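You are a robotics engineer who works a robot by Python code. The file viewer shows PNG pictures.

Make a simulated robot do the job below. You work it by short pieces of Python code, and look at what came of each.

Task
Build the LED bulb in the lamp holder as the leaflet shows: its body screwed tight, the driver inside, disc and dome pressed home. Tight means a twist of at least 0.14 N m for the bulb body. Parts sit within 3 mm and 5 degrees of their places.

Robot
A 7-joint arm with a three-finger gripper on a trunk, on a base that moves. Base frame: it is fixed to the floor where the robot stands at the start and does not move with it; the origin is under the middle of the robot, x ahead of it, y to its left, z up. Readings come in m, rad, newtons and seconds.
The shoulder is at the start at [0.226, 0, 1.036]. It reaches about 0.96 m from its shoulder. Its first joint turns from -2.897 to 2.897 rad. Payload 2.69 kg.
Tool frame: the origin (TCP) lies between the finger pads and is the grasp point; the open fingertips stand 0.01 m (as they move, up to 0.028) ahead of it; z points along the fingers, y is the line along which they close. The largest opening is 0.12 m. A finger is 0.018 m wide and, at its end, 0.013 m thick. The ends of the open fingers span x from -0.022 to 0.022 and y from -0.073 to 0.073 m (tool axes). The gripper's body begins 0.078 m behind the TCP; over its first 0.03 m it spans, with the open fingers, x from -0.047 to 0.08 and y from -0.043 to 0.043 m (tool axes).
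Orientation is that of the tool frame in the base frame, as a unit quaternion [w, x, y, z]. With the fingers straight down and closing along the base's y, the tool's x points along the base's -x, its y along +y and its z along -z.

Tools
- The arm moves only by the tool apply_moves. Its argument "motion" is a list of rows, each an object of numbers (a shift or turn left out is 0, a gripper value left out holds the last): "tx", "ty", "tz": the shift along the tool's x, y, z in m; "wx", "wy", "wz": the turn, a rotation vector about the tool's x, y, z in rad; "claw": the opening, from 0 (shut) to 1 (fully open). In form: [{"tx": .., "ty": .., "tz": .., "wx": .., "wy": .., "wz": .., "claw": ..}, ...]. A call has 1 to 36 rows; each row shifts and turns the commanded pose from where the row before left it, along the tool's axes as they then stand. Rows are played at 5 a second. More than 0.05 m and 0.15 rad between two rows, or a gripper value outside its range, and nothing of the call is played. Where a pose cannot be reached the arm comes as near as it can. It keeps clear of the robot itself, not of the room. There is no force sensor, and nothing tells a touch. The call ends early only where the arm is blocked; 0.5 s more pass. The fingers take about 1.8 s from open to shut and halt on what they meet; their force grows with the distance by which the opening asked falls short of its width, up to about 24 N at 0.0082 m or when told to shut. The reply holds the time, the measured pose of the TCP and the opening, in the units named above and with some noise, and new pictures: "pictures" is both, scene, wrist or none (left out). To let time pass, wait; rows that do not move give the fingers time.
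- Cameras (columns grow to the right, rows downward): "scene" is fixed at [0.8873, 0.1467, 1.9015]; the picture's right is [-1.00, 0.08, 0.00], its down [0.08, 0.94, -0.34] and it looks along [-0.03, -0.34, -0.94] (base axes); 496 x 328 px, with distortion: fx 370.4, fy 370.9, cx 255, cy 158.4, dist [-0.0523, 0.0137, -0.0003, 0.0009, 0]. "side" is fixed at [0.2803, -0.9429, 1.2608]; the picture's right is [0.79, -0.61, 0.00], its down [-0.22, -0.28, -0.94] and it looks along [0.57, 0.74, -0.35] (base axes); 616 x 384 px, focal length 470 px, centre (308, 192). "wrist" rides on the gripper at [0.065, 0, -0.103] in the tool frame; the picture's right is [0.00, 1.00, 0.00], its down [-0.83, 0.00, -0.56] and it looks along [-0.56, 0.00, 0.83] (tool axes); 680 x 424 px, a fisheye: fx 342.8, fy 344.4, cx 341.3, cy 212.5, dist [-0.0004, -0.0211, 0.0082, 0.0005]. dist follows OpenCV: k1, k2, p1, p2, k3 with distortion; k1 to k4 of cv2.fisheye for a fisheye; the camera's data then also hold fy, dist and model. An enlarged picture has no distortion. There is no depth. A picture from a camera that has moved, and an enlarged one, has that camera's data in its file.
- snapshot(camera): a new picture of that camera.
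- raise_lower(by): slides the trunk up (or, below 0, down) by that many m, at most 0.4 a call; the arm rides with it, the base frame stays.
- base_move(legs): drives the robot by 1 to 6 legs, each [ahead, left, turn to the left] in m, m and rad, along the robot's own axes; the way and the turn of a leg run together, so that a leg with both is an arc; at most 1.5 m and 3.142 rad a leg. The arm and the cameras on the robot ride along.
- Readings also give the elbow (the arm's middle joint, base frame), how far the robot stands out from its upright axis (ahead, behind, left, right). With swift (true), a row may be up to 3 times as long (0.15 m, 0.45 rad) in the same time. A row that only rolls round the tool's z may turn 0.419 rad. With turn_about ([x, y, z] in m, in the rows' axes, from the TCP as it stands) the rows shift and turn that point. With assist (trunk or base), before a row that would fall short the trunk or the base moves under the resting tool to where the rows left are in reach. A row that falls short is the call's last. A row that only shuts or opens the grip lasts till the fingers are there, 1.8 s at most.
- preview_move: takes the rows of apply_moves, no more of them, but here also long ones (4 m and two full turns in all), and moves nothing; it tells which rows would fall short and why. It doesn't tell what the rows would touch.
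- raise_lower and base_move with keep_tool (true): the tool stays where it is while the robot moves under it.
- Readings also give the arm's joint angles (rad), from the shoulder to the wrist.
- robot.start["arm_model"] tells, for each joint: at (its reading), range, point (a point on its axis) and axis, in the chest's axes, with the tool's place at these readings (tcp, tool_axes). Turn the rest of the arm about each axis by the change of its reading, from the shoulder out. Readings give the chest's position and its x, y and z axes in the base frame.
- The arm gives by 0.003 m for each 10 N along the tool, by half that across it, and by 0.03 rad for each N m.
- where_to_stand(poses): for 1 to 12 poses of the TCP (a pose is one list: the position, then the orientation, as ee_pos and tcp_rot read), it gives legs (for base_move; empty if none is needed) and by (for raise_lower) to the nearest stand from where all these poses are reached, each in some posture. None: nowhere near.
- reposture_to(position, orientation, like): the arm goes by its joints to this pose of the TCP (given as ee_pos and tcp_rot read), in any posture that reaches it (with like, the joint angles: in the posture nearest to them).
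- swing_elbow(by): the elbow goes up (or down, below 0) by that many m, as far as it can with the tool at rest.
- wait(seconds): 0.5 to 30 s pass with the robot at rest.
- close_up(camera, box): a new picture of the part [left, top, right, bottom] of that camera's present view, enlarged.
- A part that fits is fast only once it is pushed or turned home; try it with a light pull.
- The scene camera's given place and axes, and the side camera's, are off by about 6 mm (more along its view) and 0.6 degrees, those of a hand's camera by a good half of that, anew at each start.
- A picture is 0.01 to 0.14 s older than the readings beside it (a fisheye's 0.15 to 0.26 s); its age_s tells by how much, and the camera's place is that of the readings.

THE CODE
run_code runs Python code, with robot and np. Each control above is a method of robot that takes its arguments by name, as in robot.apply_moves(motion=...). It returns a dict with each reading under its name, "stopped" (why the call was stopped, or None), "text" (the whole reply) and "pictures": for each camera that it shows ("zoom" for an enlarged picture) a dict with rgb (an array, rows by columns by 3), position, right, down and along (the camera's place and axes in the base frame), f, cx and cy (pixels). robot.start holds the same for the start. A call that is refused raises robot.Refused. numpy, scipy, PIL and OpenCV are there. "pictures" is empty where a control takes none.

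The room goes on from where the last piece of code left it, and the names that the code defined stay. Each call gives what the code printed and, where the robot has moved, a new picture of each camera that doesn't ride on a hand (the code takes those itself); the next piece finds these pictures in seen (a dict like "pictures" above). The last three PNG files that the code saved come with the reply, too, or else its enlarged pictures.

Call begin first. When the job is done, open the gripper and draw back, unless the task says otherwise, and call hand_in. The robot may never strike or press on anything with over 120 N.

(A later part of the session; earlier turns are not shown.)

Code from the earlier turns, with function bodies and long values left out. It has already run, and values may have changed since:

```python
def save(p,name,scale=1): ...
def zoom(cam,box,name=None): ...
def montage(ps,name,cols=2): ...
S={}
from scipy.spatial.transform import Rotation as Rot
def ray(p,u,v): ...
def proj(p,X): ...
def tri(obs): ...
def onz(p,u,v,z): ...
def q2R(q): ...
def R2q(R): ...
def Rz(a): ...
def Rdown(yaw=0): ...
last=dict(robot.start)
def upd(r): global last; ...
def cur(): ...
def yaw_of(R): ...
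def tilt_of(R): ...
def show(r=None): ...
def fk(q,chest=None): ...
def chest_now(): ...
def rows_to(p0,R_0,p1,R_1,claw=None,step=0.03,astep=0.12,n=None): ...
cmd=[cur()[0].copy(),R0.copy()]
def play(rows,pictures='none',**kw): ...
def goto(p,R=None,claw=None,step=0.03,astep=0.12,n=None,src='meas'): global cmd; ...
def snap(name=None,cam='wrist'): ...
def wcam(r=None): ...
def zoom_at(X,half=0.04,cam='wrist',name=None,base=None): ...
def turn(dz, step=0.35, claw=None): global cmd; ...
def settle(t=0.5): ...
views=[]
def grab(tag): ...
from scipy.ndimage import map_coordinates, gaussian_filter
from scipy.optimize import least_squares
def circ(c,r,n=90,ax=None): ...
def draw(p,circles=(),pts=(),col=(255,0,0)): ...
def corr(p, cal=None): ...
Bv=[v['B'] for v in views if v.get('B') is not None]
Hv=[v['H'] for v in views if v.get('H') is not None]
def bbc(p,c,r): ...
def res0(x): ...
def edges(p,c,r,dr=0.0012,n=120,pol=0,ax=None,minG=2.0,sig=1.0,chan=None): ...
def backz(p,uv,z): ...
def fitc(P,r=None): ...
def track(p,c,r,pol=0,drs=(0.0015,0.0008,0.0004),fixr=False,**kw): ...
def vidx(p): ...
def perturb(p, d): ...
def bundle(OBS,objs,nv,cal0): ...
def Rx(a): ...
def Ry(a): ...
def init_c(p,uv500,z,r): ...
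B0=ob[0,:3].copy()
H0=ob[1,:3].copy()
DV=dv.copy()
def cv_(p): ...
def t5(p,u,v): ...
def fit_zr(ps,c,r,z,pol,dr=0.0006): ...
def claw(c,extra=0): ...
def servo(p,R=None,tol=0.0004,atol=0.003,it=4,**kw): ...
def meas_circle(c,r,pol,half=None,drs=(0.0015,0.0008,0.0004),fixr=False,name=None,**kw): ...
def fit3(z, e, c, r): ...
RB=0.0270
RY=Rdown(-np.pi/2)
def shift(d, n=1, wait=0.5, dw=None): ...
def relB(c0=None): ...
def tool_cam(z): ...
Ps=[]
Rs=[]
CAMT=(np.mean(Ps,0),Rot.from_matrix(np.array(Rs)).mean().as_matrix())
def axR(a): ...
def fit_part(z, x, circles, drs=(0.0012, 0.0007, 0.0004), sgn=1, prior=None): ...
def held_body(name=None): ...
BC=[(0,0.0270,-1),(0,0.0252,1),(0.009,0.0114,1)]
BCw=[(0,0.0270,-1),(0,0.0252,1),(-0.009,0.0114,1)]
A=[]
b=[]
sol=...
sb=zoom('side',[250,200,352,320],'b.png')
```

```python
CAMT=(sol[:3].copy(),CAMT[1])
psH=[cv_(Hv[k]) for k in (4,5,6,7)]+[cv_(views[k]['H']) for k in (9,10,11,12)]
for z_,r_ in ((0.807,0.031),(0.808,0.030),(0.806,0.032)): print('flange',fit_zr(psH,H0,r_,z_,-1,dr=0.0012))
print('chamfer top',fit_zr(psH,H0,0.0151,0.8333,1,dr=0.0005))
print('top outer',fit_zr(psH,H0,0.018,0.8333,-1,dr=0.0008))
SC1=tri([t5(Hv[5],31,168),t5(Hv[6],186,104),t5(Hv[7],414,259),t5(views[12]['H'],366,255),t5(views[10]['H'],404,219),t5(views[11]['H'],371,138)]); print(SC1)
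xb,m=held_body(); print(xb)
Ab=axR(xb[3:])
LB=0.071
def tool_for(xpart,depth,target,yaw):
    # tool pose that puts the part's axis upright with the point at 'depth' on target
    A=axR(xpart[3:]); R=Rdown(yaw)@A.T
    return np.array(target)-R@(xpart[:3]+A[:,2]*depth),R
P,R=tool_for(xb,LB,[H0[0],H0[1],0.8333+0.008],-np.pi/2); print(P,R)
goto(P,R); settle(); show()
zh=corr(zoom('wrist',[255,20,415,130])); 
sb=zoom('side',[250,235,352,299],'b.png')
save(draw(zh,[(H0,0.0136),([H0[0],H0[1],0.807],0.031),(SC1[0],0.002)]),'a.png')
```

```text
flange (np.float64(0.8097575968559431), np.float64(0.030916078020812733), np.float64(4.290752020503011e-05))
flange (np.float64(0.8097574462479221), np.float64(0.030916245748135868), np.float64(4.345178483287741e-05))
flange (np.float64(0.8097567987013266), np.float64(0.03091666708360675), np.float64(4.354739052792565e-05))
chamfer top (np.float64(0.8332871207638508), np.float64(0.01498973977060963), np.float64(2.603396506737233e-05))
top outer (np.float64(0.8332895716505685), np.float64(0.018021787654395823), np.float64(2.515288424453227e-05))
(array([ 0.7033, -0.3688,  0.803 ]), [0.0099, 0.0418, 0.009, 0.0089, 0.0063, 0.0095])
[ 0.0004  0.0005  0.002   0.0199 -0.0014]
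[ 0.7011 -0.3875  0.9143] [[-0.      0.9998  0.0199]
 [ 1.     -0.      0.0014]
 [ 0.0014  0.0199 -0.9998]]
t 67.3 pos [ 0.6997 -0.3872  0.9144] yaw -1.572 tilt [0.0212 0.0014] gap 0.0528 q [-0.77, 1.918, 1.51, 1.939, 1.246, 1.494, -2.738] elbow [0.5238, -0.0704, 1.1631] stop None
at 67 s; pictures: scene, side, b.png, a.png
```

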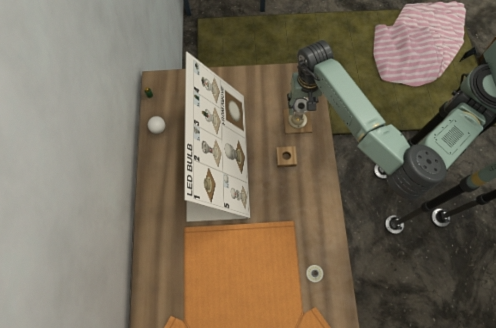

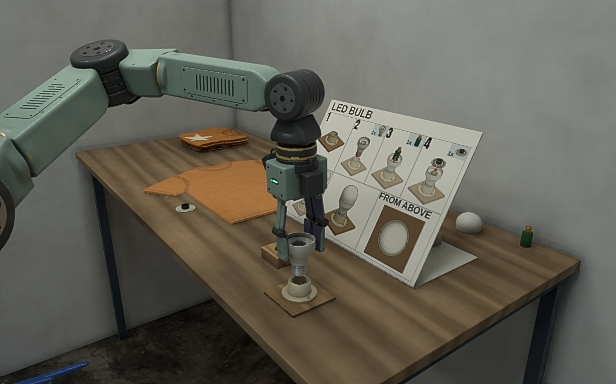

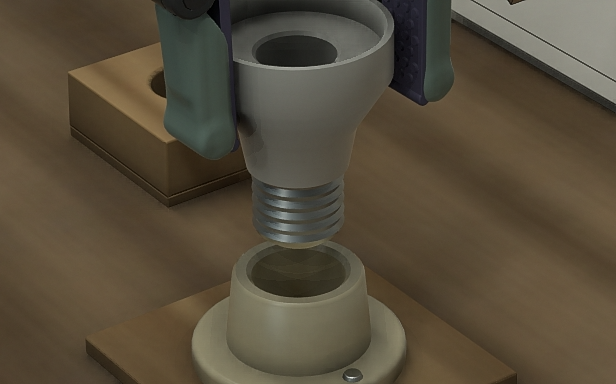

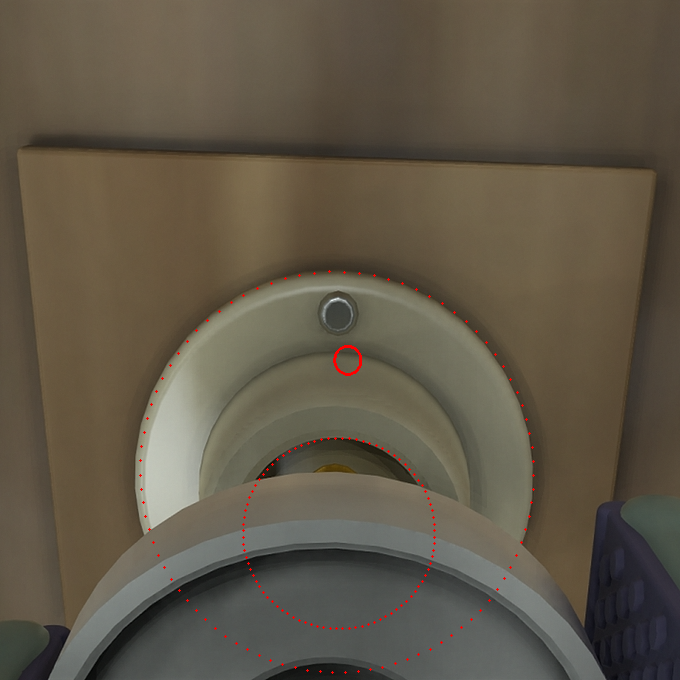

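```python
SC1=tri([t5(Hv[5],31,168),t5(Hv[7],414,259),t5(views[12]['H'],366,255),t5(views[10]['H'],404,219),t5(views[11]['H'],371,138)]); print(SC1); SC1=SC1[0]
def Rc_of(z): return np.stack([z['right'],z['down'],z['along']],1)
def true_tool(z,dH):
    # tool pose implied by a corrected picture z in which the holder appears shifted by dH
    R=Rc_of(z)@CAMT[1].T; return z['position']-dH-R@CAMT[0],R
def meas_holder(name=None,arc=1.35):
    z=corr(zoom_at([H0[0],H0[1],0.812],0.04))
    cs=[(0.80976,0.030916,-1),(0.8318,0.0136,1)]
    d=np.zeros(3); toward=z['position'][:2]-H0[:2]; toward/=np.linalg.norm(toward)
    for dr in (0.002,0.001,0.0005):
        E=[]
        for k,(zz,r,pol) in enumerate(cs):
            c=np.array([H0[0],H0[1],zz])+d; e=edges(z,c,r,dr if k==0 else min(dr,0.0012),pol=pol,n=240)
            Pq=backz(z,e,c[2])[:,:2]-c[:2]; ang=np.arccos(np.clip(Pq@toward/np.linalg.norm(Pq,axis=1),-1,1))
            E.append(e[ang<(arc if k==0 else 0.7)])
        if len(E[1])<40: E[1]=E[1][:0]
        def res(d): return np.r_[np.concatenate([np.linalg.norm(backz(z,e,zz+d[2])[:,:2]-H0[:2]-d[:2],axis=1)-r for e,(zz,r,pol) in zip(E,cs)]),d[2]*0.05]
        s=least_squares(res,d,loss='cauchy',f_scale=0.0001,x_scale=0.001); d=s.x
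    if name: save(draw(z,[(SC1+d,0.002)],np.concatenate(E)),name)
    p,R=true_tool(z,d)
    return p,R,d
def part_world(p,R,x,depth):
    A=R@axR(x[3:]); return p+R@x[:3]+A[:,2]*depth,A[:,2]
p,R,d=meas_holder('a.png'); print(p,d); tip,ax=part_world(p,R,xb,LB); print('tip-H',tip-[H0[0],H0[1],0.8333],ax)
```

```text
(array([ 0.7022, -0.361 ,  0.8119]), [0.0003, 0.0001, 0.0003, 0.0001, 0.0002])
[ 0.7002 -0.3885  0.9131] [-0.0005  0.0003  0.0008]
tip-H [-0.0007 -0.0011  0.0068] [ 0.0036 -0.0011 -1.    ]
at 67 s; pictures: a.png
```

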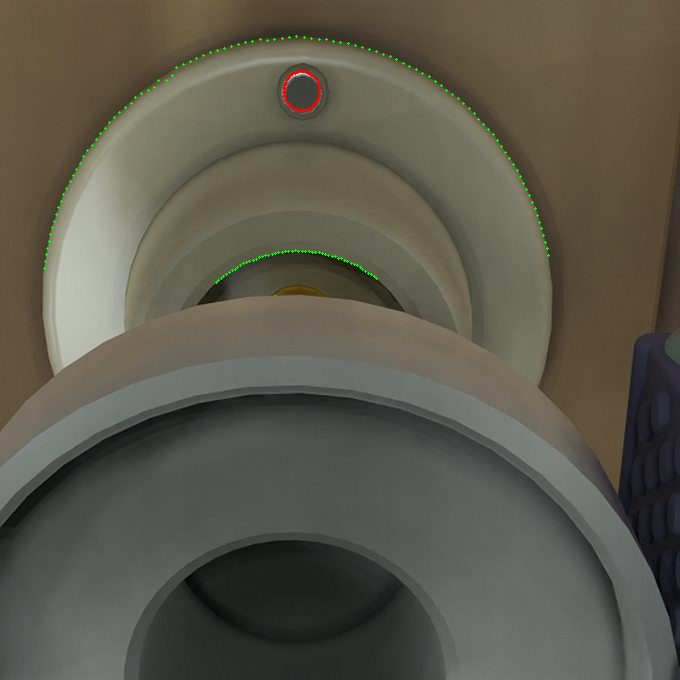

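```python
def status(name=None):
    global xb
    p,R,d=meas_holder(name); xb,m=held_body()
    tip,ax=part_world(p,R,xb,LB); top,_=part_world(p,R,xb,0)
    print('cmd z %.4f read'%cmd[0][2],np.array(last['ee_pos']),'vis',p,'| tip-H',(tip-[H0[0],H0[1],0.8333])*1000,'ax',ax[:2],'top z %.4f'%top[2],'| in hand',xb[:3]*1000,xb[3:])
    return tip-[H0[0],H0[1],0.8333]
shift([0.0005,0.0009,-0.004]); e=status()
if np.linalg.norm(e[:2])>0.0006: shift([-e[0]*0.7,-e[1]*0.7,-0.002]); e=status()
sb=zoom('side',[250,235,352,299],'b.png')
```

```text
cmd z 0.9103 read [ 0.6999 -0.3876  0.91  ] vis [ 0.7001 -0.3888  0.9087] | tip-H [-0.742  -1.1941  2.3354] ax [0.0041 0.0012] top z 0.9066 | in hand [0.4469 0.4771 2.031 ] [ 0.0198 -0.0014]
cmd z 0.9083 read [ 0.7017 -0.3867  0.9077] vis [ 0.7022 -0.3878  0.9067] | tip-H [ 1.3455 -0.3148  0.409 ] ax [ 0.0038 -0.001 ] top z 0.9047 | in hand [0.4473 0.4752 2.0307] [ 0.0196 -0.0015]
at 69 s; pictures: scene, side, b.png
```

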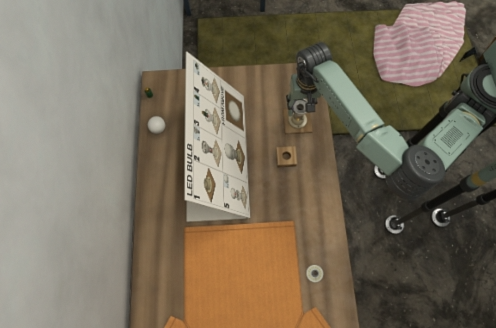

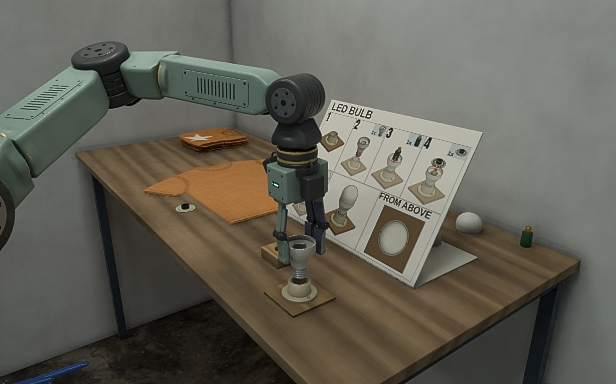

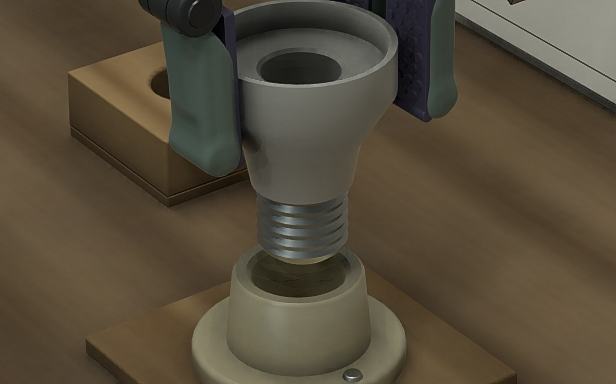

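```python
shift([-0.0006,0.0001,-0.003],n=2); e=status()
shift([0,0,-0.003],n=2); e=status()
shift([0,0,-0.003],n=2); e=status()
sb=zoom('side',[250,235,352,299],'b.png')
```

```text
cmd z 0.9053 read [ 0.701  -0.3865  0.9051] vis [ 0.7017 -0.387   0.906 ] | tip-H [ 0.8848  0.5126 -0.3553] ax [ 0.0048 -0.0001] top z 0.9039 | in hand [0.4465 0.4776 2.0298] [ 0.0198 -0.0015]
cmd z 0.9023 read [ 0.7001 -0.3872  0.9015] vis [ 0.7019 -0.3868  0.9028] | tip-H [ 1.033   0.5919 -3.5302] ax [ 0.0036 -0.0018] top z 0.9008 | in hand [0.4448 0.4772 2.0344] [ 0.0198 -0.0016]
cmd z 0.8993 read [ 0.7012 -0.3857  0.9   ] vis [ 0.7021 -0.3869  0.9003] | tip-H [ 1.1783  0.6438 -6.0135] ax [ 0.0035 -0.0004] top z 0.8983 | in hand [0.4452 0.4769 2.0312] [ 0.0197 -0.0014]
at 73 s; pictures: scene, side, b.png
```

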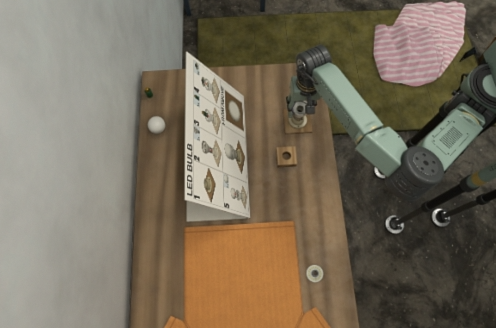

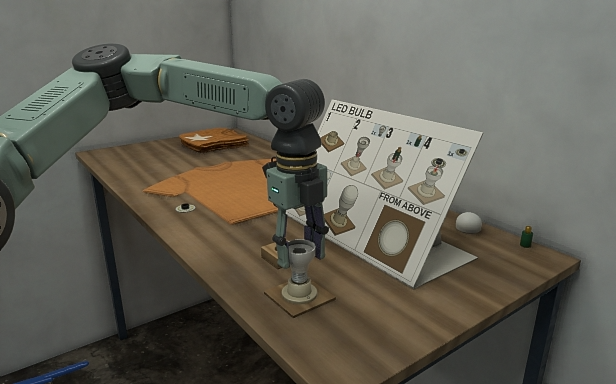

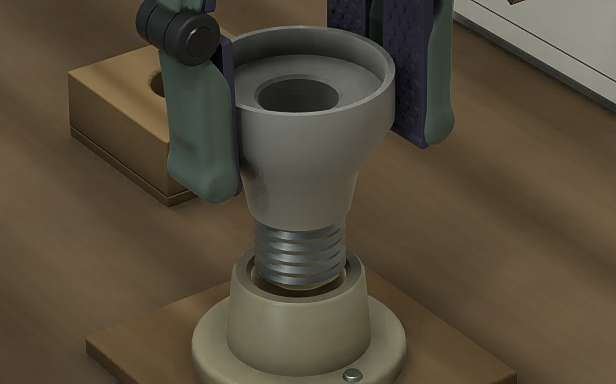

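```python
shift([-0.0005,-0.0002,-0.003],n=2); e=status()
shift([0,0,-0.003],n=2); e=status()
shift([0,0,-0.002],n=2); e=status()
sb=zoom('side',[250,235,352,299],'b.png')
```

```text
cmd z 0.8963 read [ 0.7006 -0.3866  0.8967] vis [ 0.7017 -0.3872  0.8979] | tip-H [ 0.716   0.2583 -8.3669] ax [ 0.0024 -0.0007] top z 0.8959 | in hand [0.4477 0.4751 2.025 ] [ 0.0196 -0.0013]
cmd z 0.8933 read [ 0.701  -0.3861  0.8924] vis [ 0.7012 -0.3871  0.894 ] | tip-H [  0.3455  -0.0572 -12.3581] ax [ 0.0034 -0.0066] top z 0.8919 | in hand [0.4802 0.4705 2.0312] [ 0.0202 -0.0063]
cmd z 0.8913 read [ 0.7004 -0.3872  0.8905] vis [ 0.7012 -0.3877  0.8923] | tip-H [ -0.0443  -0.1659 -14.2329] ax [-0.0009  0.0005] top z 0.8901 | in hand [0.3849 0.4739 2.194 ] [ 0.0211 -0.0008]
at 76 s; pictures: scene, side, b.png
```

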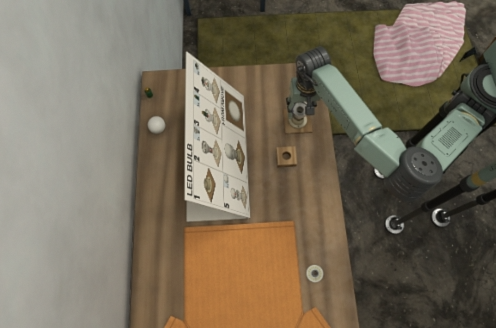

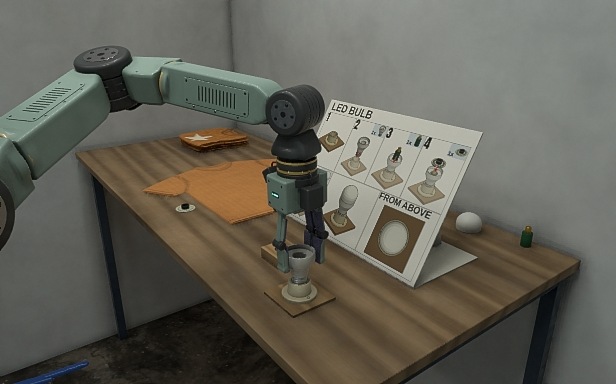

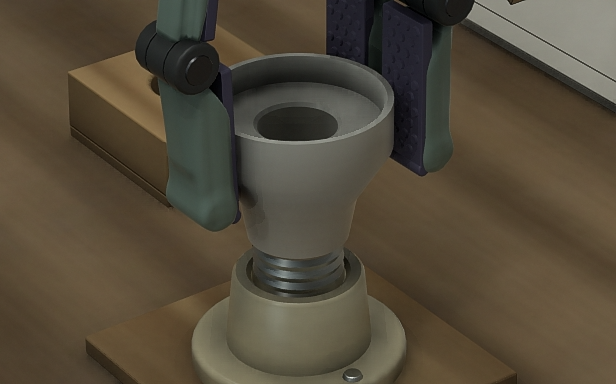

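```python
def side_cal(z,x):
    q=dict(z); Rn=Rc_of(z)@Rot.from_rotvec(x[:3]).as_matrix(); q['right'],q['down'],q['along']=Rn.T
    q['position']=np.array(z['position'])+x[3:6]; return q
# calibrate the side camera on points measured with the wrist camera
PC=[(S['holder'],(517,622-384),(0.7454,-0.4329,0.8043)),(S['holder'],(297.5,514.5-384),(H0[0],H0[1],0.8333)),(S['body'],(914-616,87.5),B0),
    (S['holder'],(262,732-384),(0.6554,-0.4311,0.8043)),(S['holder'],(86,586-384),(0.6572,-0.3412,0.8043)),(S['body'],(892-616,281),(0.7241,-0.2871,0.8237))]
s=least_squares(lambda x:np.r_[np.concatenate([proj(side_cal(p,x),X)[0]-uv for p,uv,X in PC]),x[:3]/0.01,x[3:]/0.008],np.zeros(6),x_scale=0.001); SCAL=s.x; print(SCAL,s.fun.round(1))
def side_top(z0,r=RB,name=None,box=[250,235,352,299],pol=0):
    z=side_cal(zoom('side',box),SCAL); c=np.array([H0[0],H0[1],z0])
    rt=z['right'].copy(); 
    # coarse search over height and sideways offset
    g=gaussian_filter(z['rgb'].astype(float).mean(2),0.8); best=None
    for dz in np.arange(-0.004,0.0041,0.0002):
        for dx in np.arange(-0.001,0.0011,0.00025):
            sc=0
            for rr,pl in ((0.0270,-1),(0.0252,1)):
                a=proj(z,circ(c+[0,0,dz]+rt*dx,rr+0.0004)); b=proj(z,circ(c+[0,0,dz]+rt*dx,rr-0.0004))
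                sc+=np.clip(pl*(map_coordinates(g,a.T[::-1],order=1)-map_coordinates(g,b.T[::-1],order=1)),-8,8).sum()
            if best is None or sc>best[0]: best=(sc,dz,dx)
    c0=c+[0,0,best[1]]+rt*best[2]; bb=[]
    for dz in np.arange(-0.0003,0.00031,0.00004):
        sc=0
        for rr,pl in ((0.0270,-1),(0.0252,1)):
            a=proj(z,circ(c0+[0,0,dz],rr+0.0005,180)); b=proj(z,circ(c0+[0,0,dz],rr-0.0005,180))
            sc+=np.clip(pl*(map_coordinates(g,a.T[::-1],order=1)-map_coordinates(g,b.T[::-1],order=1)),-25,25).sum()
        bb.append((sc,dz))
    c0[2]+=max(bb)[1]
    if name: save(draw(z,[(c0,RB),([H0[0],H0[1],0.8333],0.015)]),name)
    return round(c0[2],5),round(best[2],5)
print(side_top(0.890,name='a.png'))
shift([0,0,-0.002],n=2); e=status(); print(side_top(0.889,name='b.png'))
```

```text
[-0.0009  0.0018  0.     -0.0002 -0.0073  0.0007] [ 0.2 -1.8  1.8  1.1  0.8  1.3 -0.7  0.9 -1.1 -0.6 -1.  -0.9 -0.1  0.2
  0.  -0.  -0.9  0.1]
(np.float64(0.88894), np.float64(-0.00075))
cmd z 0.8893 read [ 0.7005 -0.3872  0.8905] vis [ 0.7012 -0.3877  0.8926] | tip-H [ -0.0444  -0.1944 -13.9438] ax [-0.0015 -0.    ] top z 0.8904 | in hand [0.3826 0.4743 2.2081] [ 0.0212 -0.0009]
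(np.float64(0.88894), np.float64(-0.00075))
at 77 s; pictures: scene, side, a.png, b.png
```

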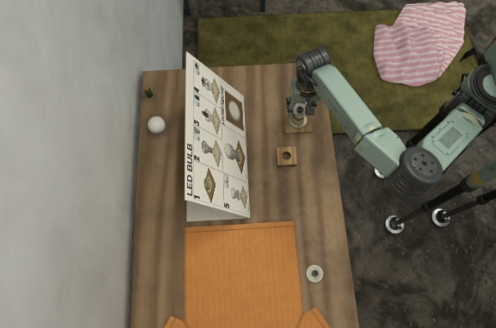

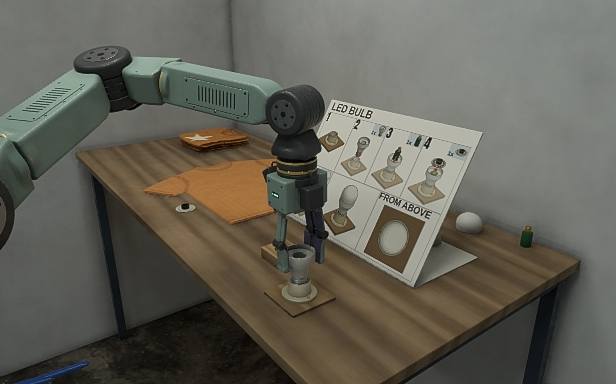

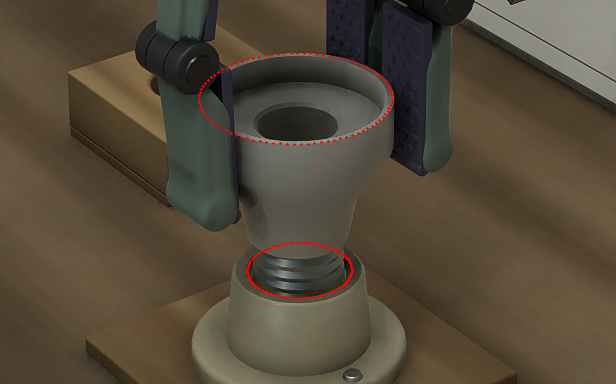

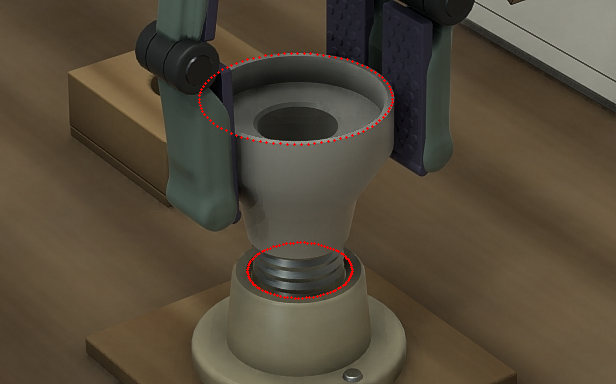

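```python
def screw(ang,feed,axis=None,about=None,step=0.14):
    global cmd
    a=np.array([0,0,1.]) if axis is None else np.array(axis)
    n=int(np.ceil(abs(ang)/step)); w_=a*ang/n; t=a*feed/n
    rows=[dict(wx=float(w_[0]),wy=float(w_[1]),wz=float(w_[2]),tx=float(t[0]),ty=float(t[1]),tz=float(t[2])) for i in range(n)]
    kw={} if about is None else dict(turn_about=[float(v) for v in about])
    r=play(rows,**kw)
    c=np.zeros(3) if about is None else np.array(about)
    piv=cmd[0]+cmd[1]@(c+a*feed); cmd[1]=cmd[1]@Rot.from_rotvec(a*ang).as_matrix(); cmd[0]=piv-cmd[1]@c
    settle(); show(); return r
claw(0.40)
r=screw(np.pi/2,0.0005,axR(xb[3:])[:,2],xb[:3]); status(); print(side_top(0.888))
r=screw(np.pi/2,0.0009,axR(xb[3:])[:,2],xb[:3]); status(); print(side_top(0.888,name='b.png'))
```

```text
t 81.0 pos [ 0.7009 -0.3859  0.8903] yaw 3.136 tilt [ 0.0039 -0.028 ] gap 0.0528 q [-0.768, 1.742, 1.459, 1.944, 1.363, 1.585, -1.183] elbow [0.5353, -0.0589, 1.1048] stop None
cmd z 0.8888 read [ 0.7009 -0.3859  0.8903] vis [ 0.7012 -0.3862  0.8913] | tip-H [ -0.1323   0.0867 -14.926 ] ax [-0.0002 -0.0017] top z 0.8894 | in hand [0.3608 0.5658 1.9678] [ 0.0268 -0.0032]
(np.float64(0.88802), np.float64(0.0))
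t 84.2 pos [ 0.7017 -0.3857  0.8892] yaw 1.565 tilt [-0.0212 -0.0042] gap 0.0528 q [-0.733, 1.658, 1.407, 1.915, 1.408, 1.7, 0.377] elbow [0.5451, -0.0664, 1.0777] stop None
cmd z 0.8879 read [ 0.7017 -0.3857  0.8892] vis [ 0.7022 -0.3864  0.8898] | tip-H [  0.0486   0.1803 -16.4403] ax [ 0.0009 -0.0019] top z 0.8879 | in hand [0.3607 0.5218 1.936 ] [ 0.0248 -0.0018]
(np.float64(0.88714), np.float64(-0.0005))
at 84 s; pictures: scene, side, b.png
```

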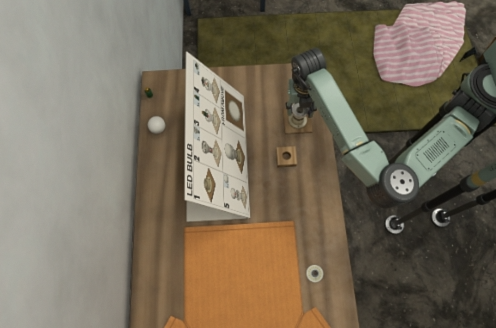

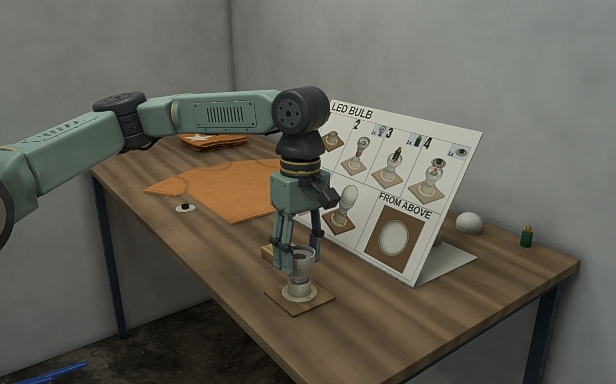

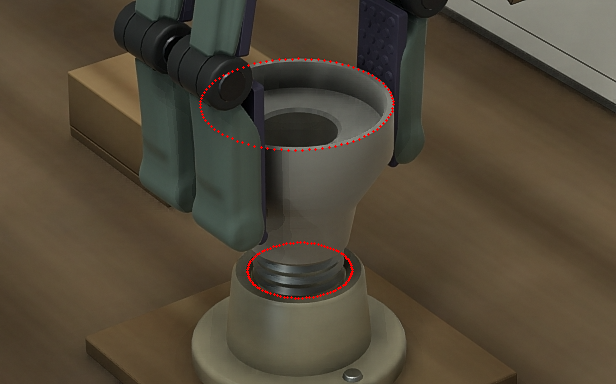

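```python
PITCH=0.00363
a=2.3
r=screw(a,PITCH*a/2/np.pi,axR(xb[3:])[:,2],xb[:3]); status(); print(side_top(0.886,name='a.png'))
claw(0.62); settle()
print(side_top(0.886))
y=yaw_of(cur()[1]); 
goto([H0[0],H0[1],0.8885],Rdown(y)); settle(); show()
print(side_top(0.886,name='b.png'))
```

```text
t 88.5 pos [ 0.7016 -0.3877  0.8871] yaw -0.741 tilt [0.0143 0.0202] gap 0.0528 q [-0.728, 1.66, 1.407, 1.944, 1.447, 1.705, 2.653] elbow [0.5451, -0.0681, 1.0743] stop None
cmd z 0.8866 read [ 0.7016 -0.3877  0.8871] vis [ 0.7015 -0.3879  0.8867] | tip-H [  0.0001  -0.0363 -19.0964] ax [0.0016 0.0015] top z 0.8852 | in hand [0.4344 0.5073 1.5416] [ 0.0249 -0.0034]
(np.float64(0.88566), np.float64(-0.0005))
(np.float64(0.88574), np.float64(0.0))
t 90.7 pos [ 0.7013 -0.3876  0.8885] yaw -0.730 tilt [0.0021 0.0056] gap 0.0738 q [-0.733, 1.655, 1.398, 1.936, 1.435, 1.703, 2.653] elbow [0.5474, -0.0644, 1.071] stop None
(np.float64(0.88574), np.float64(-0.0005))
at 91 s; pictures: scene, side, a.png, b.png
```

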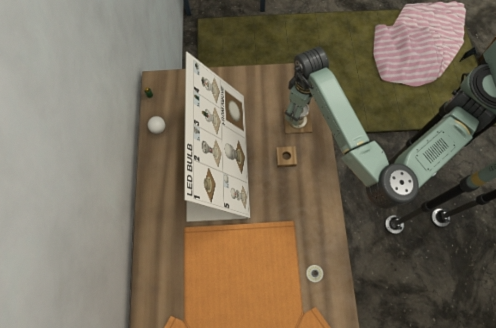

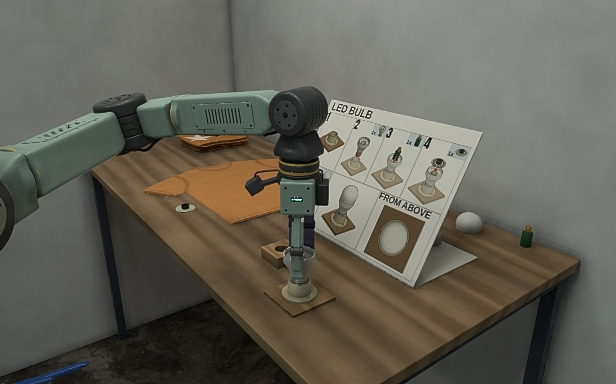

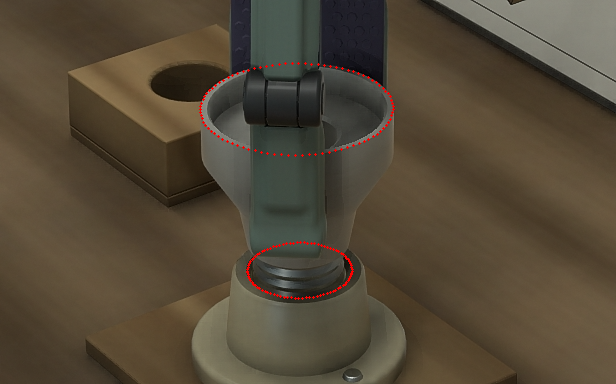

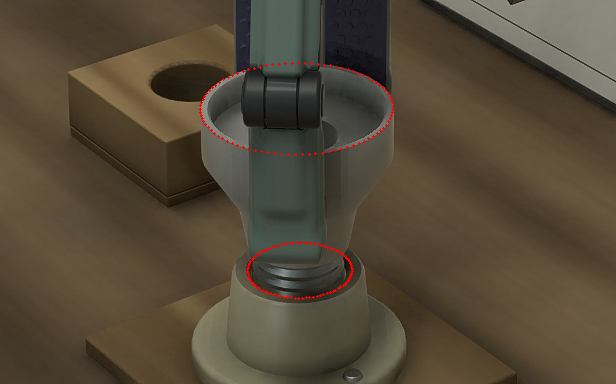

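```python
def inhand(x0=(0.0004,0.0005,0.002,0,0),name=None):
    z=tool_cam(zoom('wrist',[235,85,425,275]))
    x,m,e=fit_part(z,x0,BC[:1],drs=(0.003,0.002,0.001),prior=0.01)
    x,m,e=fit_part(z,x,BC)
    if name: save(draw(z,[],e),name)
    return x
turn(-5.4); settle(); show(); x=inhand(name='a.png'); print(x)
for i in range(3):
    d=cmd[1]@np.array([x[0]-0.0003,x[1]-0.0003,0])
    if np.linalg.norm(d)<0.0007: break
    shift(d*0.6); x=inhand(); print(x)
claw(0.47); claw(0.41); settle(); show(); x=inhand(); print(x,side_top(0.886,name='b.png'))
```

```text
t 94.9 pos [ 0.7009 -0.3865  0.8888] yaw -1.616 tilt [0.0001 0.0028] gap 0.0738 q [-0.756, 1.932, 1.585, 1.932, 1.236, 1.436, -2.677] elbow [0.5264, -0.0754, 1.1619] stop None
[ 0.0009 -0.0003  0.0031  0.0006 -0.0009]
[ 0.0009 -0.0003  0.003   0.0002 -0.0011]
[-0.0002  0.0007  0.003   0.0003 -0.0014]
t 98.4 pos [ 0.7012 -0.3858  0.89  ] yaw -1.616 tilt [0.0029 0.0028] gap 0.0531 q [-0.759, 1.932, 1.583, 1.936, 1.237, 1.435, -2.677] elbow [0.5245, -0.0752, 1.1655] stop None
[-0.0002  0.      0.0031  0.0008 -0.0011] (np.float64(0.88578), np.float64(-0.00075))
at 98 s; pictures: scene, side, a.png, b.png
```

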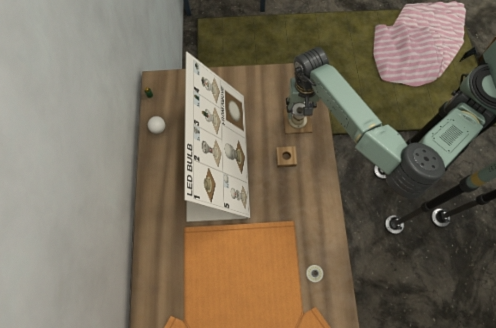

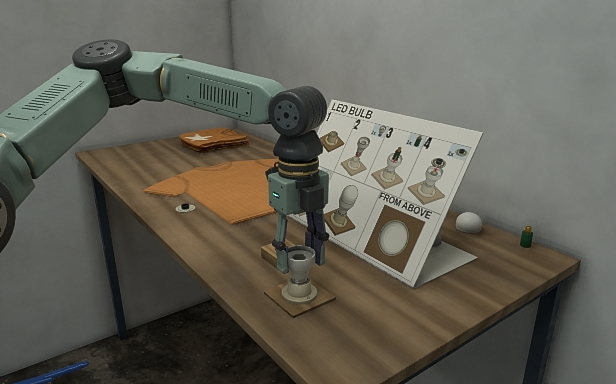

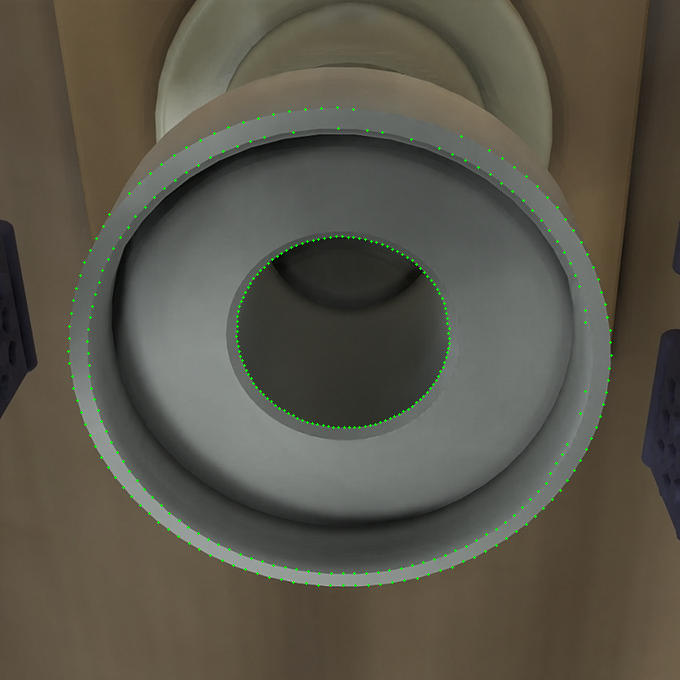

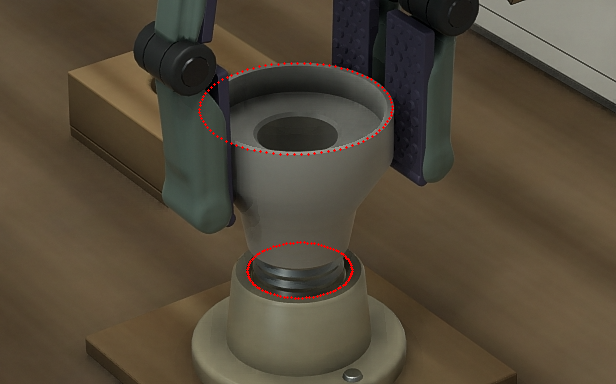

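```python
def facet(x,N=None):
    z=tool_cam(zoom('wrist',[245,95,415,265])); x,m,e=fit_part(z,x,BC); A=axR(x[3:])
    e=edges(z,x[:3],0.0270,0.0003,n=1440,pol=-1,ax=A,minG=1.5,sig=0.8)
    D=z['along']+((e[:,0]-z['cx'])/z['f'])[:,None]*z['right']+((e[:,1]-z['cy'])/z['f'])[:,None]*z['down']
    P=z['position']+D*(((x[:3]-z['position'])@A[:,2])/(D@A[:,2]))[:,None]; L=(P-x[:3])@A
    th=np.arctan2(L[:,1],L[:,0]); r=np.hypot(L[:,0],L[:,1]); r=np.clip(r-np.median(r),-1e-4,1e-4)
    if N is None: return [(n,round(abs(np.mean(r*np.exp(-1j*n*th)))*1e6,1)) for n in range(16,66,2)]
    c=np.mean(r*np.exp(-1j*N*th)); return x,round(float(-np.angle(c)/N),4),round(abs(c)*1e6,1)
print(facet(x))
```

```text
[(16, np.float64(4.0)), (18, np.float64(2.6)), (20, np.float64(0.8)), (22, np.float64(1.1)), (24, np.float64(2.9)), (26, np.float64(2.4)), (28, np.float64(1.3)), (30, np.float64(0.9)), (32, np.float64(2.2)), (34, np.float64(2.0)), (36, np.float64(1.2)), (38, np.float64(1.1)), (40, np.float64(1.3)), (42, np.float64(2.1)), (44, np.float64(1.6)), (46, np.float64(1.4)), (48, np.float64(11.5)), (50, np.float64(1.7)), (52, np.float64(2.1)), (54, np.float64(1.3)), (56, np.float64(0.6)), (58, np.float64(0.5)), (60, np.float64(0.4)), (62, np.float64(0.7)), (64, np.float64(0.7))]
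at 98 s; pictures: 303_zoom.png
```

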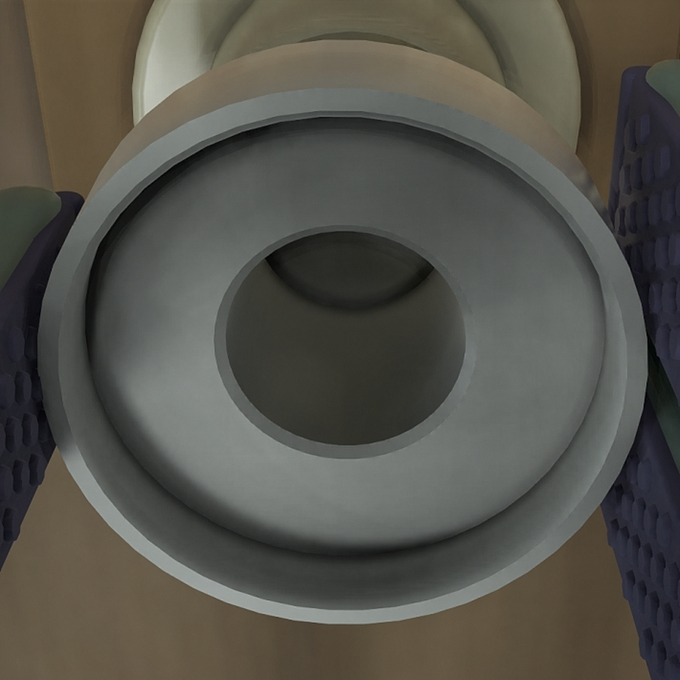

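```python
PER=2*np.pi/48
def wrap(d): return (d+PER/2)%PER-PER/2
x,ph,amp=facet(x,48); zt=side_top(0.886)[0]; print(ph,amp,zt)
def step_screw(a,feed=True):
    global x,ph,zt
    r=screw(a,PITCH*a/2/np.pi if feed else 0,step=0.1)
    x,ph2,amp=facet(x,48); z2=side_top(zt)[0]
    d=wrap(ph2-ph); print('   slip %.4f amp %.1f top %.5f dz %.2f mm; cmd yaw %.3f'%(d,amp,z2,(z2-zt)*1000,yaw_of(cmd[1])),x[:3]*1000,x[3:]); ph,zt=ph2,z2
    return d,r
for i in range(9):
    d,r=step_screw(0.57)
    if abs(d)>0.02 or r['stopped']: break
side_top(zt,name='b.png')
```

```text
0.0617 11.4 0.88578
t 100.5 pos [ 0.7013 -0.3858  0.8897] yaw -2.186 tilt [0.0062 0.0055] gap 0.0531 q [-0.756, 1.866, 1.543, 1.939, 1.292, 1.494, -2.133] elbow [0.5288, -0.0693, 1.1444] stop None
   slip 0.0012 amp 11.7 top 0.88544 dz -0.34 mm; cmd yaw -2.185 [-0.0963  0.0353  3.1137] [ 0.0015 -0.0059]
t 102.4 pos [ 0.7015 -0.3863  0.8878] yaw -2.751 tilt [0.0059 0.0012] gap 0.0531 q [-0.756, 1.82, 1.513, 1.941, 1.325, 1.534, -1.58] elbow [0.531, -0.067, 1.1288] stop None
   slip -0.0006 amp 11.3 top 0.88514 dz -0.30 mm; cmd yaw -2.755 [ 0.0253 -0.0016  2.9741] [ 0.0012 -0.0054]
t 104.5 pos [ 0.7016 -0.3864  0.8875] yaw 2.961 tilt [0.0042 0.0016] gap 0.0531 q [-0.752, 1.766, 1.478, 1.939, 1.36, 1.585, -1.019] elbow [0.5332, -0.0633, 1.1104] stop None
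   slip -0.0003 amp 10.9 top 0.88492 dz -0.22 mm; cmd yaw 2.958 [ 0.0331 -0.0369  2.9371] [-0.0003 -0.0033]
t 106.5 pos [ 0.7007 -0.3871  0.8875] yaw 2.384 tilt [-0.0011  0.0026] gap 0.0531 q [-0.747, 1.731, 1.456, 1.936, 1.381, 1.621, -0.445] elbow [0.5389, -0.0624, 1.0987] stop None
   slip 0.0023 amp 10.5 top 0.88438 dz -0.54 mm; cmd yaw 2.388 [ 0.001  -0.0263  2.8928] [0.0002 0.0007]
t 108.4 pos [ 0.7007 -0.3871  0.8871] yaw 1.819 tilt [ 0.0016 -0.0012] gap 0.0531 q [-0.745, 1.702, 1.436, 1.937, 1.401, 1.648, 0.112] elbow [0.5378, -0.0624, 1.0879] stop None
   slip -0.0019 amp 11.3 top 0.88416 dz -0.22 mm; cmd yaw 1.818 [ 0.0018 -0.0116  2.9059] [0.0001 0.0005]
t 110.4 pos [ 0.701  -0.3862  0.8874] yaw 1.253 tilt [0.0004 0.0028] gap 0.0531 q [-0.738, 1.665, 1.414, 1.937, 1.428, 1.684, 0.675] elbow [0.5439, -0.0635, 1.0774] stop None
   slip 0.0026 amp 11.6 top 0.88382 dz -0.34 mm; cmd yaw 1.248 [-0.0351 -0.0231  2.5723] [0.0019 0.0024]
t 112.5 pos [ 0.7009 -0.3862  0.8871] yaw 0.677 tilt [0.0038 0.0013] gap 0.0531 q [-0.735, 1.644, 1.4, 1.939, 1.443, 1.703, 1.244] elbow [0.5442, -0.0622, 1.0702] stop None
   slip -0.0022 amp 11.8 top 0.88348 dz -0.34 mm; cmd yaw 0.678 [-0.0778 -0.0006  2.558 ] [0.0017 0.0043]
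t 114.5 pos [ 0.7017 -0.3868  0.8862] yaw 0.108 tilt [0.006  0.0003] gap 0.0531 q [-0.735, 1.634, 1.395, 1.943, 1.452, 1.71, 1.812] elbow [0.5442, -0.0664, 1.063] stop None
   slip -0.0001 amp 11.6 top 0.88310 dz -0.38 mm; cmd yaw 0.108 [-0.1955 -0.0022  2.429 ] [0.0016 0.0043]
t 116.6 pos [ 0.7016 -0.3867  0.8858] yaw -0.462 tilt [ 0.0039 -0.0009] gap 0.0531 q [-0.733, 1.614, 1.382, 1.943, 1.464, 1.728, 2.382] elbow [0.5492, -0.0654, 1.0619] stop None
   slip 0.0021 amp 11.6 top 0.88276 dz -0.34 mm; cmd yaw -0.462 [-0.2401  0.0296  2.3364] [0.0029 0.0048]
at 117 s; pictures: scene, side, b.png
```

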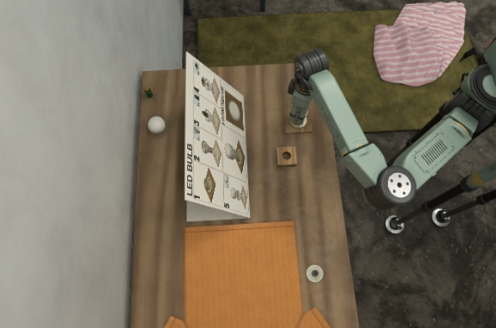

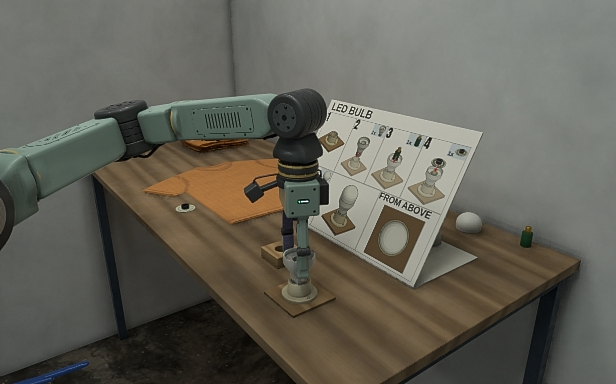

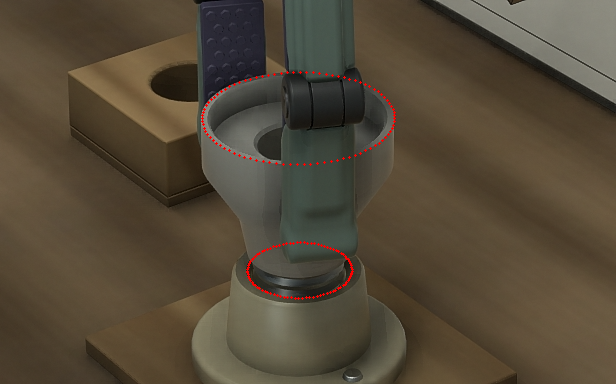

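```python
def regrip(back,ask=0.41):
    global x,ph,zt
    claw(0.62); turn(-back); settle(); x=inhand(); print(x)
    for i in range(3):
        d=cmd[1]@np.array([x[0]-0.0002,x[1]-0.0002,0])
        if np.linalg.norm(d)<0.0008: break
        shift(d*0.6); x=inhand(); print(x)
    claw(0.47); claw(ask); settle(); show(); x=inhand()
    x,ph,amp=facet(x,48); zt=side_top(zt)[0]; print(x,ph,amp,zt)
regrip(5.0)
for i in range(14):
    d,r=step_screw(0.305)
    if abs(d)>0.012 or r['stopped']: break
side_top(zt,name='b.png')
```

```text
[ 0.0001  0.0002 -0.0002  0.0009 -0.003 ]
t 123.3 pos [ 0.7009 -0.3862  0.8829] yaw -1.745 tilt [-0.001   0.0043] gap 0.0529 q [-0.756, 1.902, 1.581, 1.939, 1.265, 1.447, -2.56] elbow [0.5292, -0.0735, 1.1544] stop None
[ 0.      0.0001 -0.0003  0.0002 -0.0024] -0.0381 9.8 0.88278
t 125.0 pos [ 0.7008 -0.3861  0.8827] yaw -2.048 tilt [0.0007 0.0027] gap 0.0529 q [-0.757, 1.876, 1.562, 1.943, 1.286, 1.471, -2.267] elbow [0.5287, -0.0697, 1.1452] stop None
   slip -0.0023 amp 10.0 top 0.88272 dz -0.06 mm; cmd yaw -2.050 [ 0.0412  0.1319 -0.2819] [ 0.0005 -0.0029]
t 126.6 pos [ 0.7009 -0.3862  0.8825] yaw -2.353 tilt [0.004 0.006] gap 0.0529 q [-0.754, 1.834, 1.538, 1.943, 1.318, 1.51, -1.972] elbow [0.5318, -0.069, 1.1321] stop None
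   slip 0.0001 amp 11.1 top 0.88250 dz -0.22 mm; cmd yaw -2.355 [ 0.0456  0.0794 -0.2749] [ 0.0003 -0.0034]
t 128.2 pos [ 0.701  -0.3862  0.8824] yaw -2.659 tilt [0.0049 0.0053] gap 0.0529 q [-0.754, 1.812, 1.522, 1.943, 1.333, 1.531, -1.672] elbow [0.5332, -0.069, 1.1257] stop None
   slip 0.0001 amp 10.4 top 0.88236 dz -0.14 mm; cmd yaw -2.660 [ 0.0578  0.054  -0.2753] [-0.0002 -0.004 ]
t 129.8 pos [ 0.7011 -0.3868  0.8829] yaw -2.963 tilt [0.0035 0.0063] gap 0.0529 q [-0.754, 1.791, 1.508, 1.944, 1.349, 1.55, -1.372] elbow [0.5357, -0.0648, 1.116] stop None
   slip -0.0005 amp 11.3 top 0.88222 dz -0.14 mm; cmd yaw -2.965 [ 0.0775  0.0581 -0.2598] [-0.0018 -0.0024]
t 131.6 pos [ 0.7011 -0.3867  0.8828] yaw 3.014 tilt [0.0042 0.0037] gap 0.0529 q [-0.754, 1.77, 1.496, 1.944, 1.361, 1.569, -1.068] elbow [0.5328, -0.0637, 1.1116] stop None
   slip -0.0005 amp 10.9 top 0.88184 dz -0.38 mm; cmd yaw 3.013 [ 0.0908  0.0732 -0.2555] [-0.0022 -0.0008]
t 133.3 pos [ 0.7011 -0.3867  0.8826] yaw 2.708 tilt [0.0063 0.0007] gap 0.0529 q [-0.752, 1.752, 1.484, 1.946, 1.377, 1.585, -0.77] elbow [0.5379, -0.0635, 1.1059] stop None
   slip -0.0001 amp 11.2 top 0.88174 dz -0.10 mm; cmd yaw 2.708 [ 0.1117  0.0566 -0.2485] [-0.0026 -0.0029]
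t 134.9 pos [ 0.7012 -0.3868  0.8824] yaw 2.405 tilt [-0.0023  0.0052] gap 0.0529 q [-0.745, 1.737, 1.461, 1.937, 1.379, 1.618, -0.468] elbow [0.5398, -0.0636, 1.0952] stop None
   slip 0.0019 amp 10.7 top 0.88160 dz -0.14 mm; cmd yaw 2.403 [ 0.0291  0.0348 -0.2113] [-0.0022  0.0052]
t 136.4 pos [ 0.7004 -0.3852  0.8811] yaw 2.102 tilt [0.0003 0.0045] gap 0.0529 q [-0.744, 1.719, 1.45, 1.939, 1.391, 1.634, -0.168] elbow [0.5407, -0.0654, 1.0913] stop None
   slip 0.0001 amp 11.3 top 0.88134 dz -0.26 mm; cmd yaw 2.098 [ 0.021   0.0404 -0.1608] [-0.0013  0.0045]
t 138.1 pos [ 0.7004 -0.3852  0.8809] yaw 1.791 tilt [0.0019 0.0087] gap 0.0529 q [-0.742, 1.703, 1.44, 1.939, 1.403, 1.649, 0.14] elbow [0.5422, -0.0669, 1.0841] stop None
   slip -0.0002 amp 11.0 top 0.88124 dz -0.10 mm; cmd yaw 1.793 [-0.0093  0.0434 -0.1466] [-0.0014  0.0059]
t 139.7 pos [ 0.7005 -0.3853  0.8808] yaw 1.487 tilt [0.0031 0.0055] gap 0.0529 q [-0.742, 1.688, 1.429, 1.939, 1.415, 1.662, 0.442] elbow [0.5437, -0.0634, 1.0792] stop None
   slip -0.0036 amp 9.7 top 0.88106 dz -0.18 mm; cmd yaw 1.488 [ 0.0069  0.0797 -0.1216] [-0.0014  0.003 ]
t 141.3 pos [ 0.7005 -0.3854  0.8806] yaw 1.187 tilt [0.0055 0.0061] gap 0.0529 q [-0.738, 1.674, 1.421, 1.941, 1.426, 1.676, 0.74] elbow [0.5456, -0.0635, 1.0745] stop None
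   slip 0.0000 amp 10.5 top 0.88096 dz -0.10 mm; cmd yaw 1.183 [-0.0379  0.0913 -0.1225] [-0.0017  0.0064]
t 143.0 pos [ 0.7003 -0.3854  0.8806] yaw 0.878 tilt [0.0037 0.0062] gap 0.0529 q [-0.738, 1.663, 1.412, 1.943, 1.435, 1.688, 1.044] elbow [0.5438, -0.0661, 1.0704] stop None
   slip -0.0012 amp 11.0 top 0.88078 dz -0.18 mm; cmd yaw 0.878 [-0.0743  0.0785 -0.0147] [0.0005 0.0076]
t 144.6 pos [ 0.7009 -0.3868  0.8818] yaw 0.576 tilt [0.0071 0.0042] gap 0.0529 q [-0.737, 1.649, 1.403, 1.943, 1.443, 1.698, 1.346] elbow [0.5471, -0.0672, 1.0675] stop None
   slip -0.0020 amp 11.8 top 0.88056 dz -0.22 mm; cmd yaw 0.573 [-0.0883  0.086   0.0585] [0.0013 0.0062]
t 146.7 pos [ 0.7008 -0.3868  0.8818] yaw 0.269 tilt [ 0.0022 -0.0017] gap 0.0529 q [-0.737, 1.635, 1.395, 1.943, 1.447, 1.71, 1.651] elbow [0.5468, -0.0663, 1.0603] stop None
   slip -0.0035 amp 10.7 top 0.88034 dz -0.22 mm; cmd yaw 0.268 [-0.1072  0.091   0.2258] [0.0002 0.0007]
at 147 s; pictures: scene, side, b.png
```

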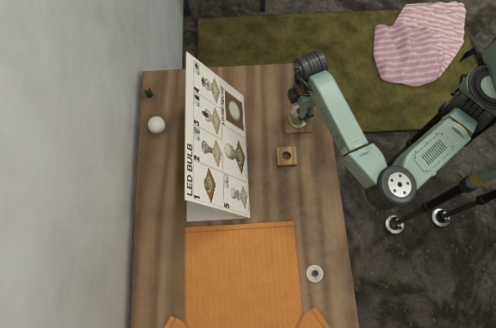

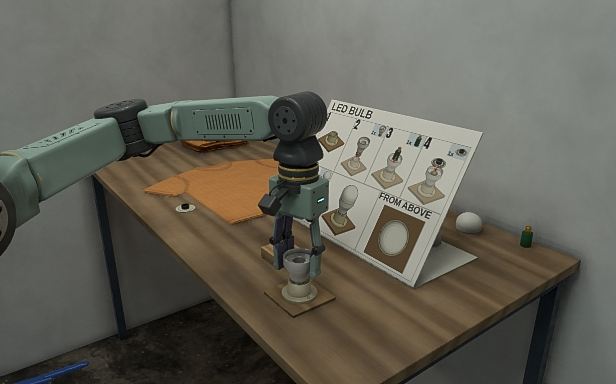

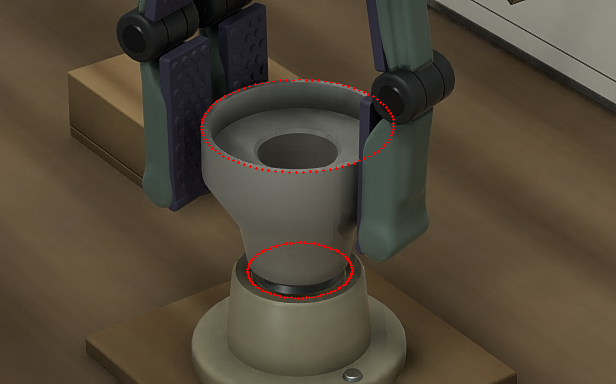

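```python
for i in range(5):
    d,r=step_screw(0.175)
    if abs(d)>0.015 or r['stopped']: break
side_top(zt,name='b.png')
```

```text
t 148.1 pos [ 0.7004 -0.3864  0.882 ] yaw 0.092 tilt [-0.0002  0.004 ] gap 0.0529 q [-0.735, 1.628, 1.401, 1.943, 1.456, 1.709, 1.829] elbow [0.5449, -0.0629, 1.0626] stop None
   slip -0.0166 amp 10.8 top 0.88028 dz -0.06 mm; cmd yaw 0.093 [0.0745 0.1003 1.7823] [0.003  0.0023]
at 148 s; pictures: scene, side, b.png
```

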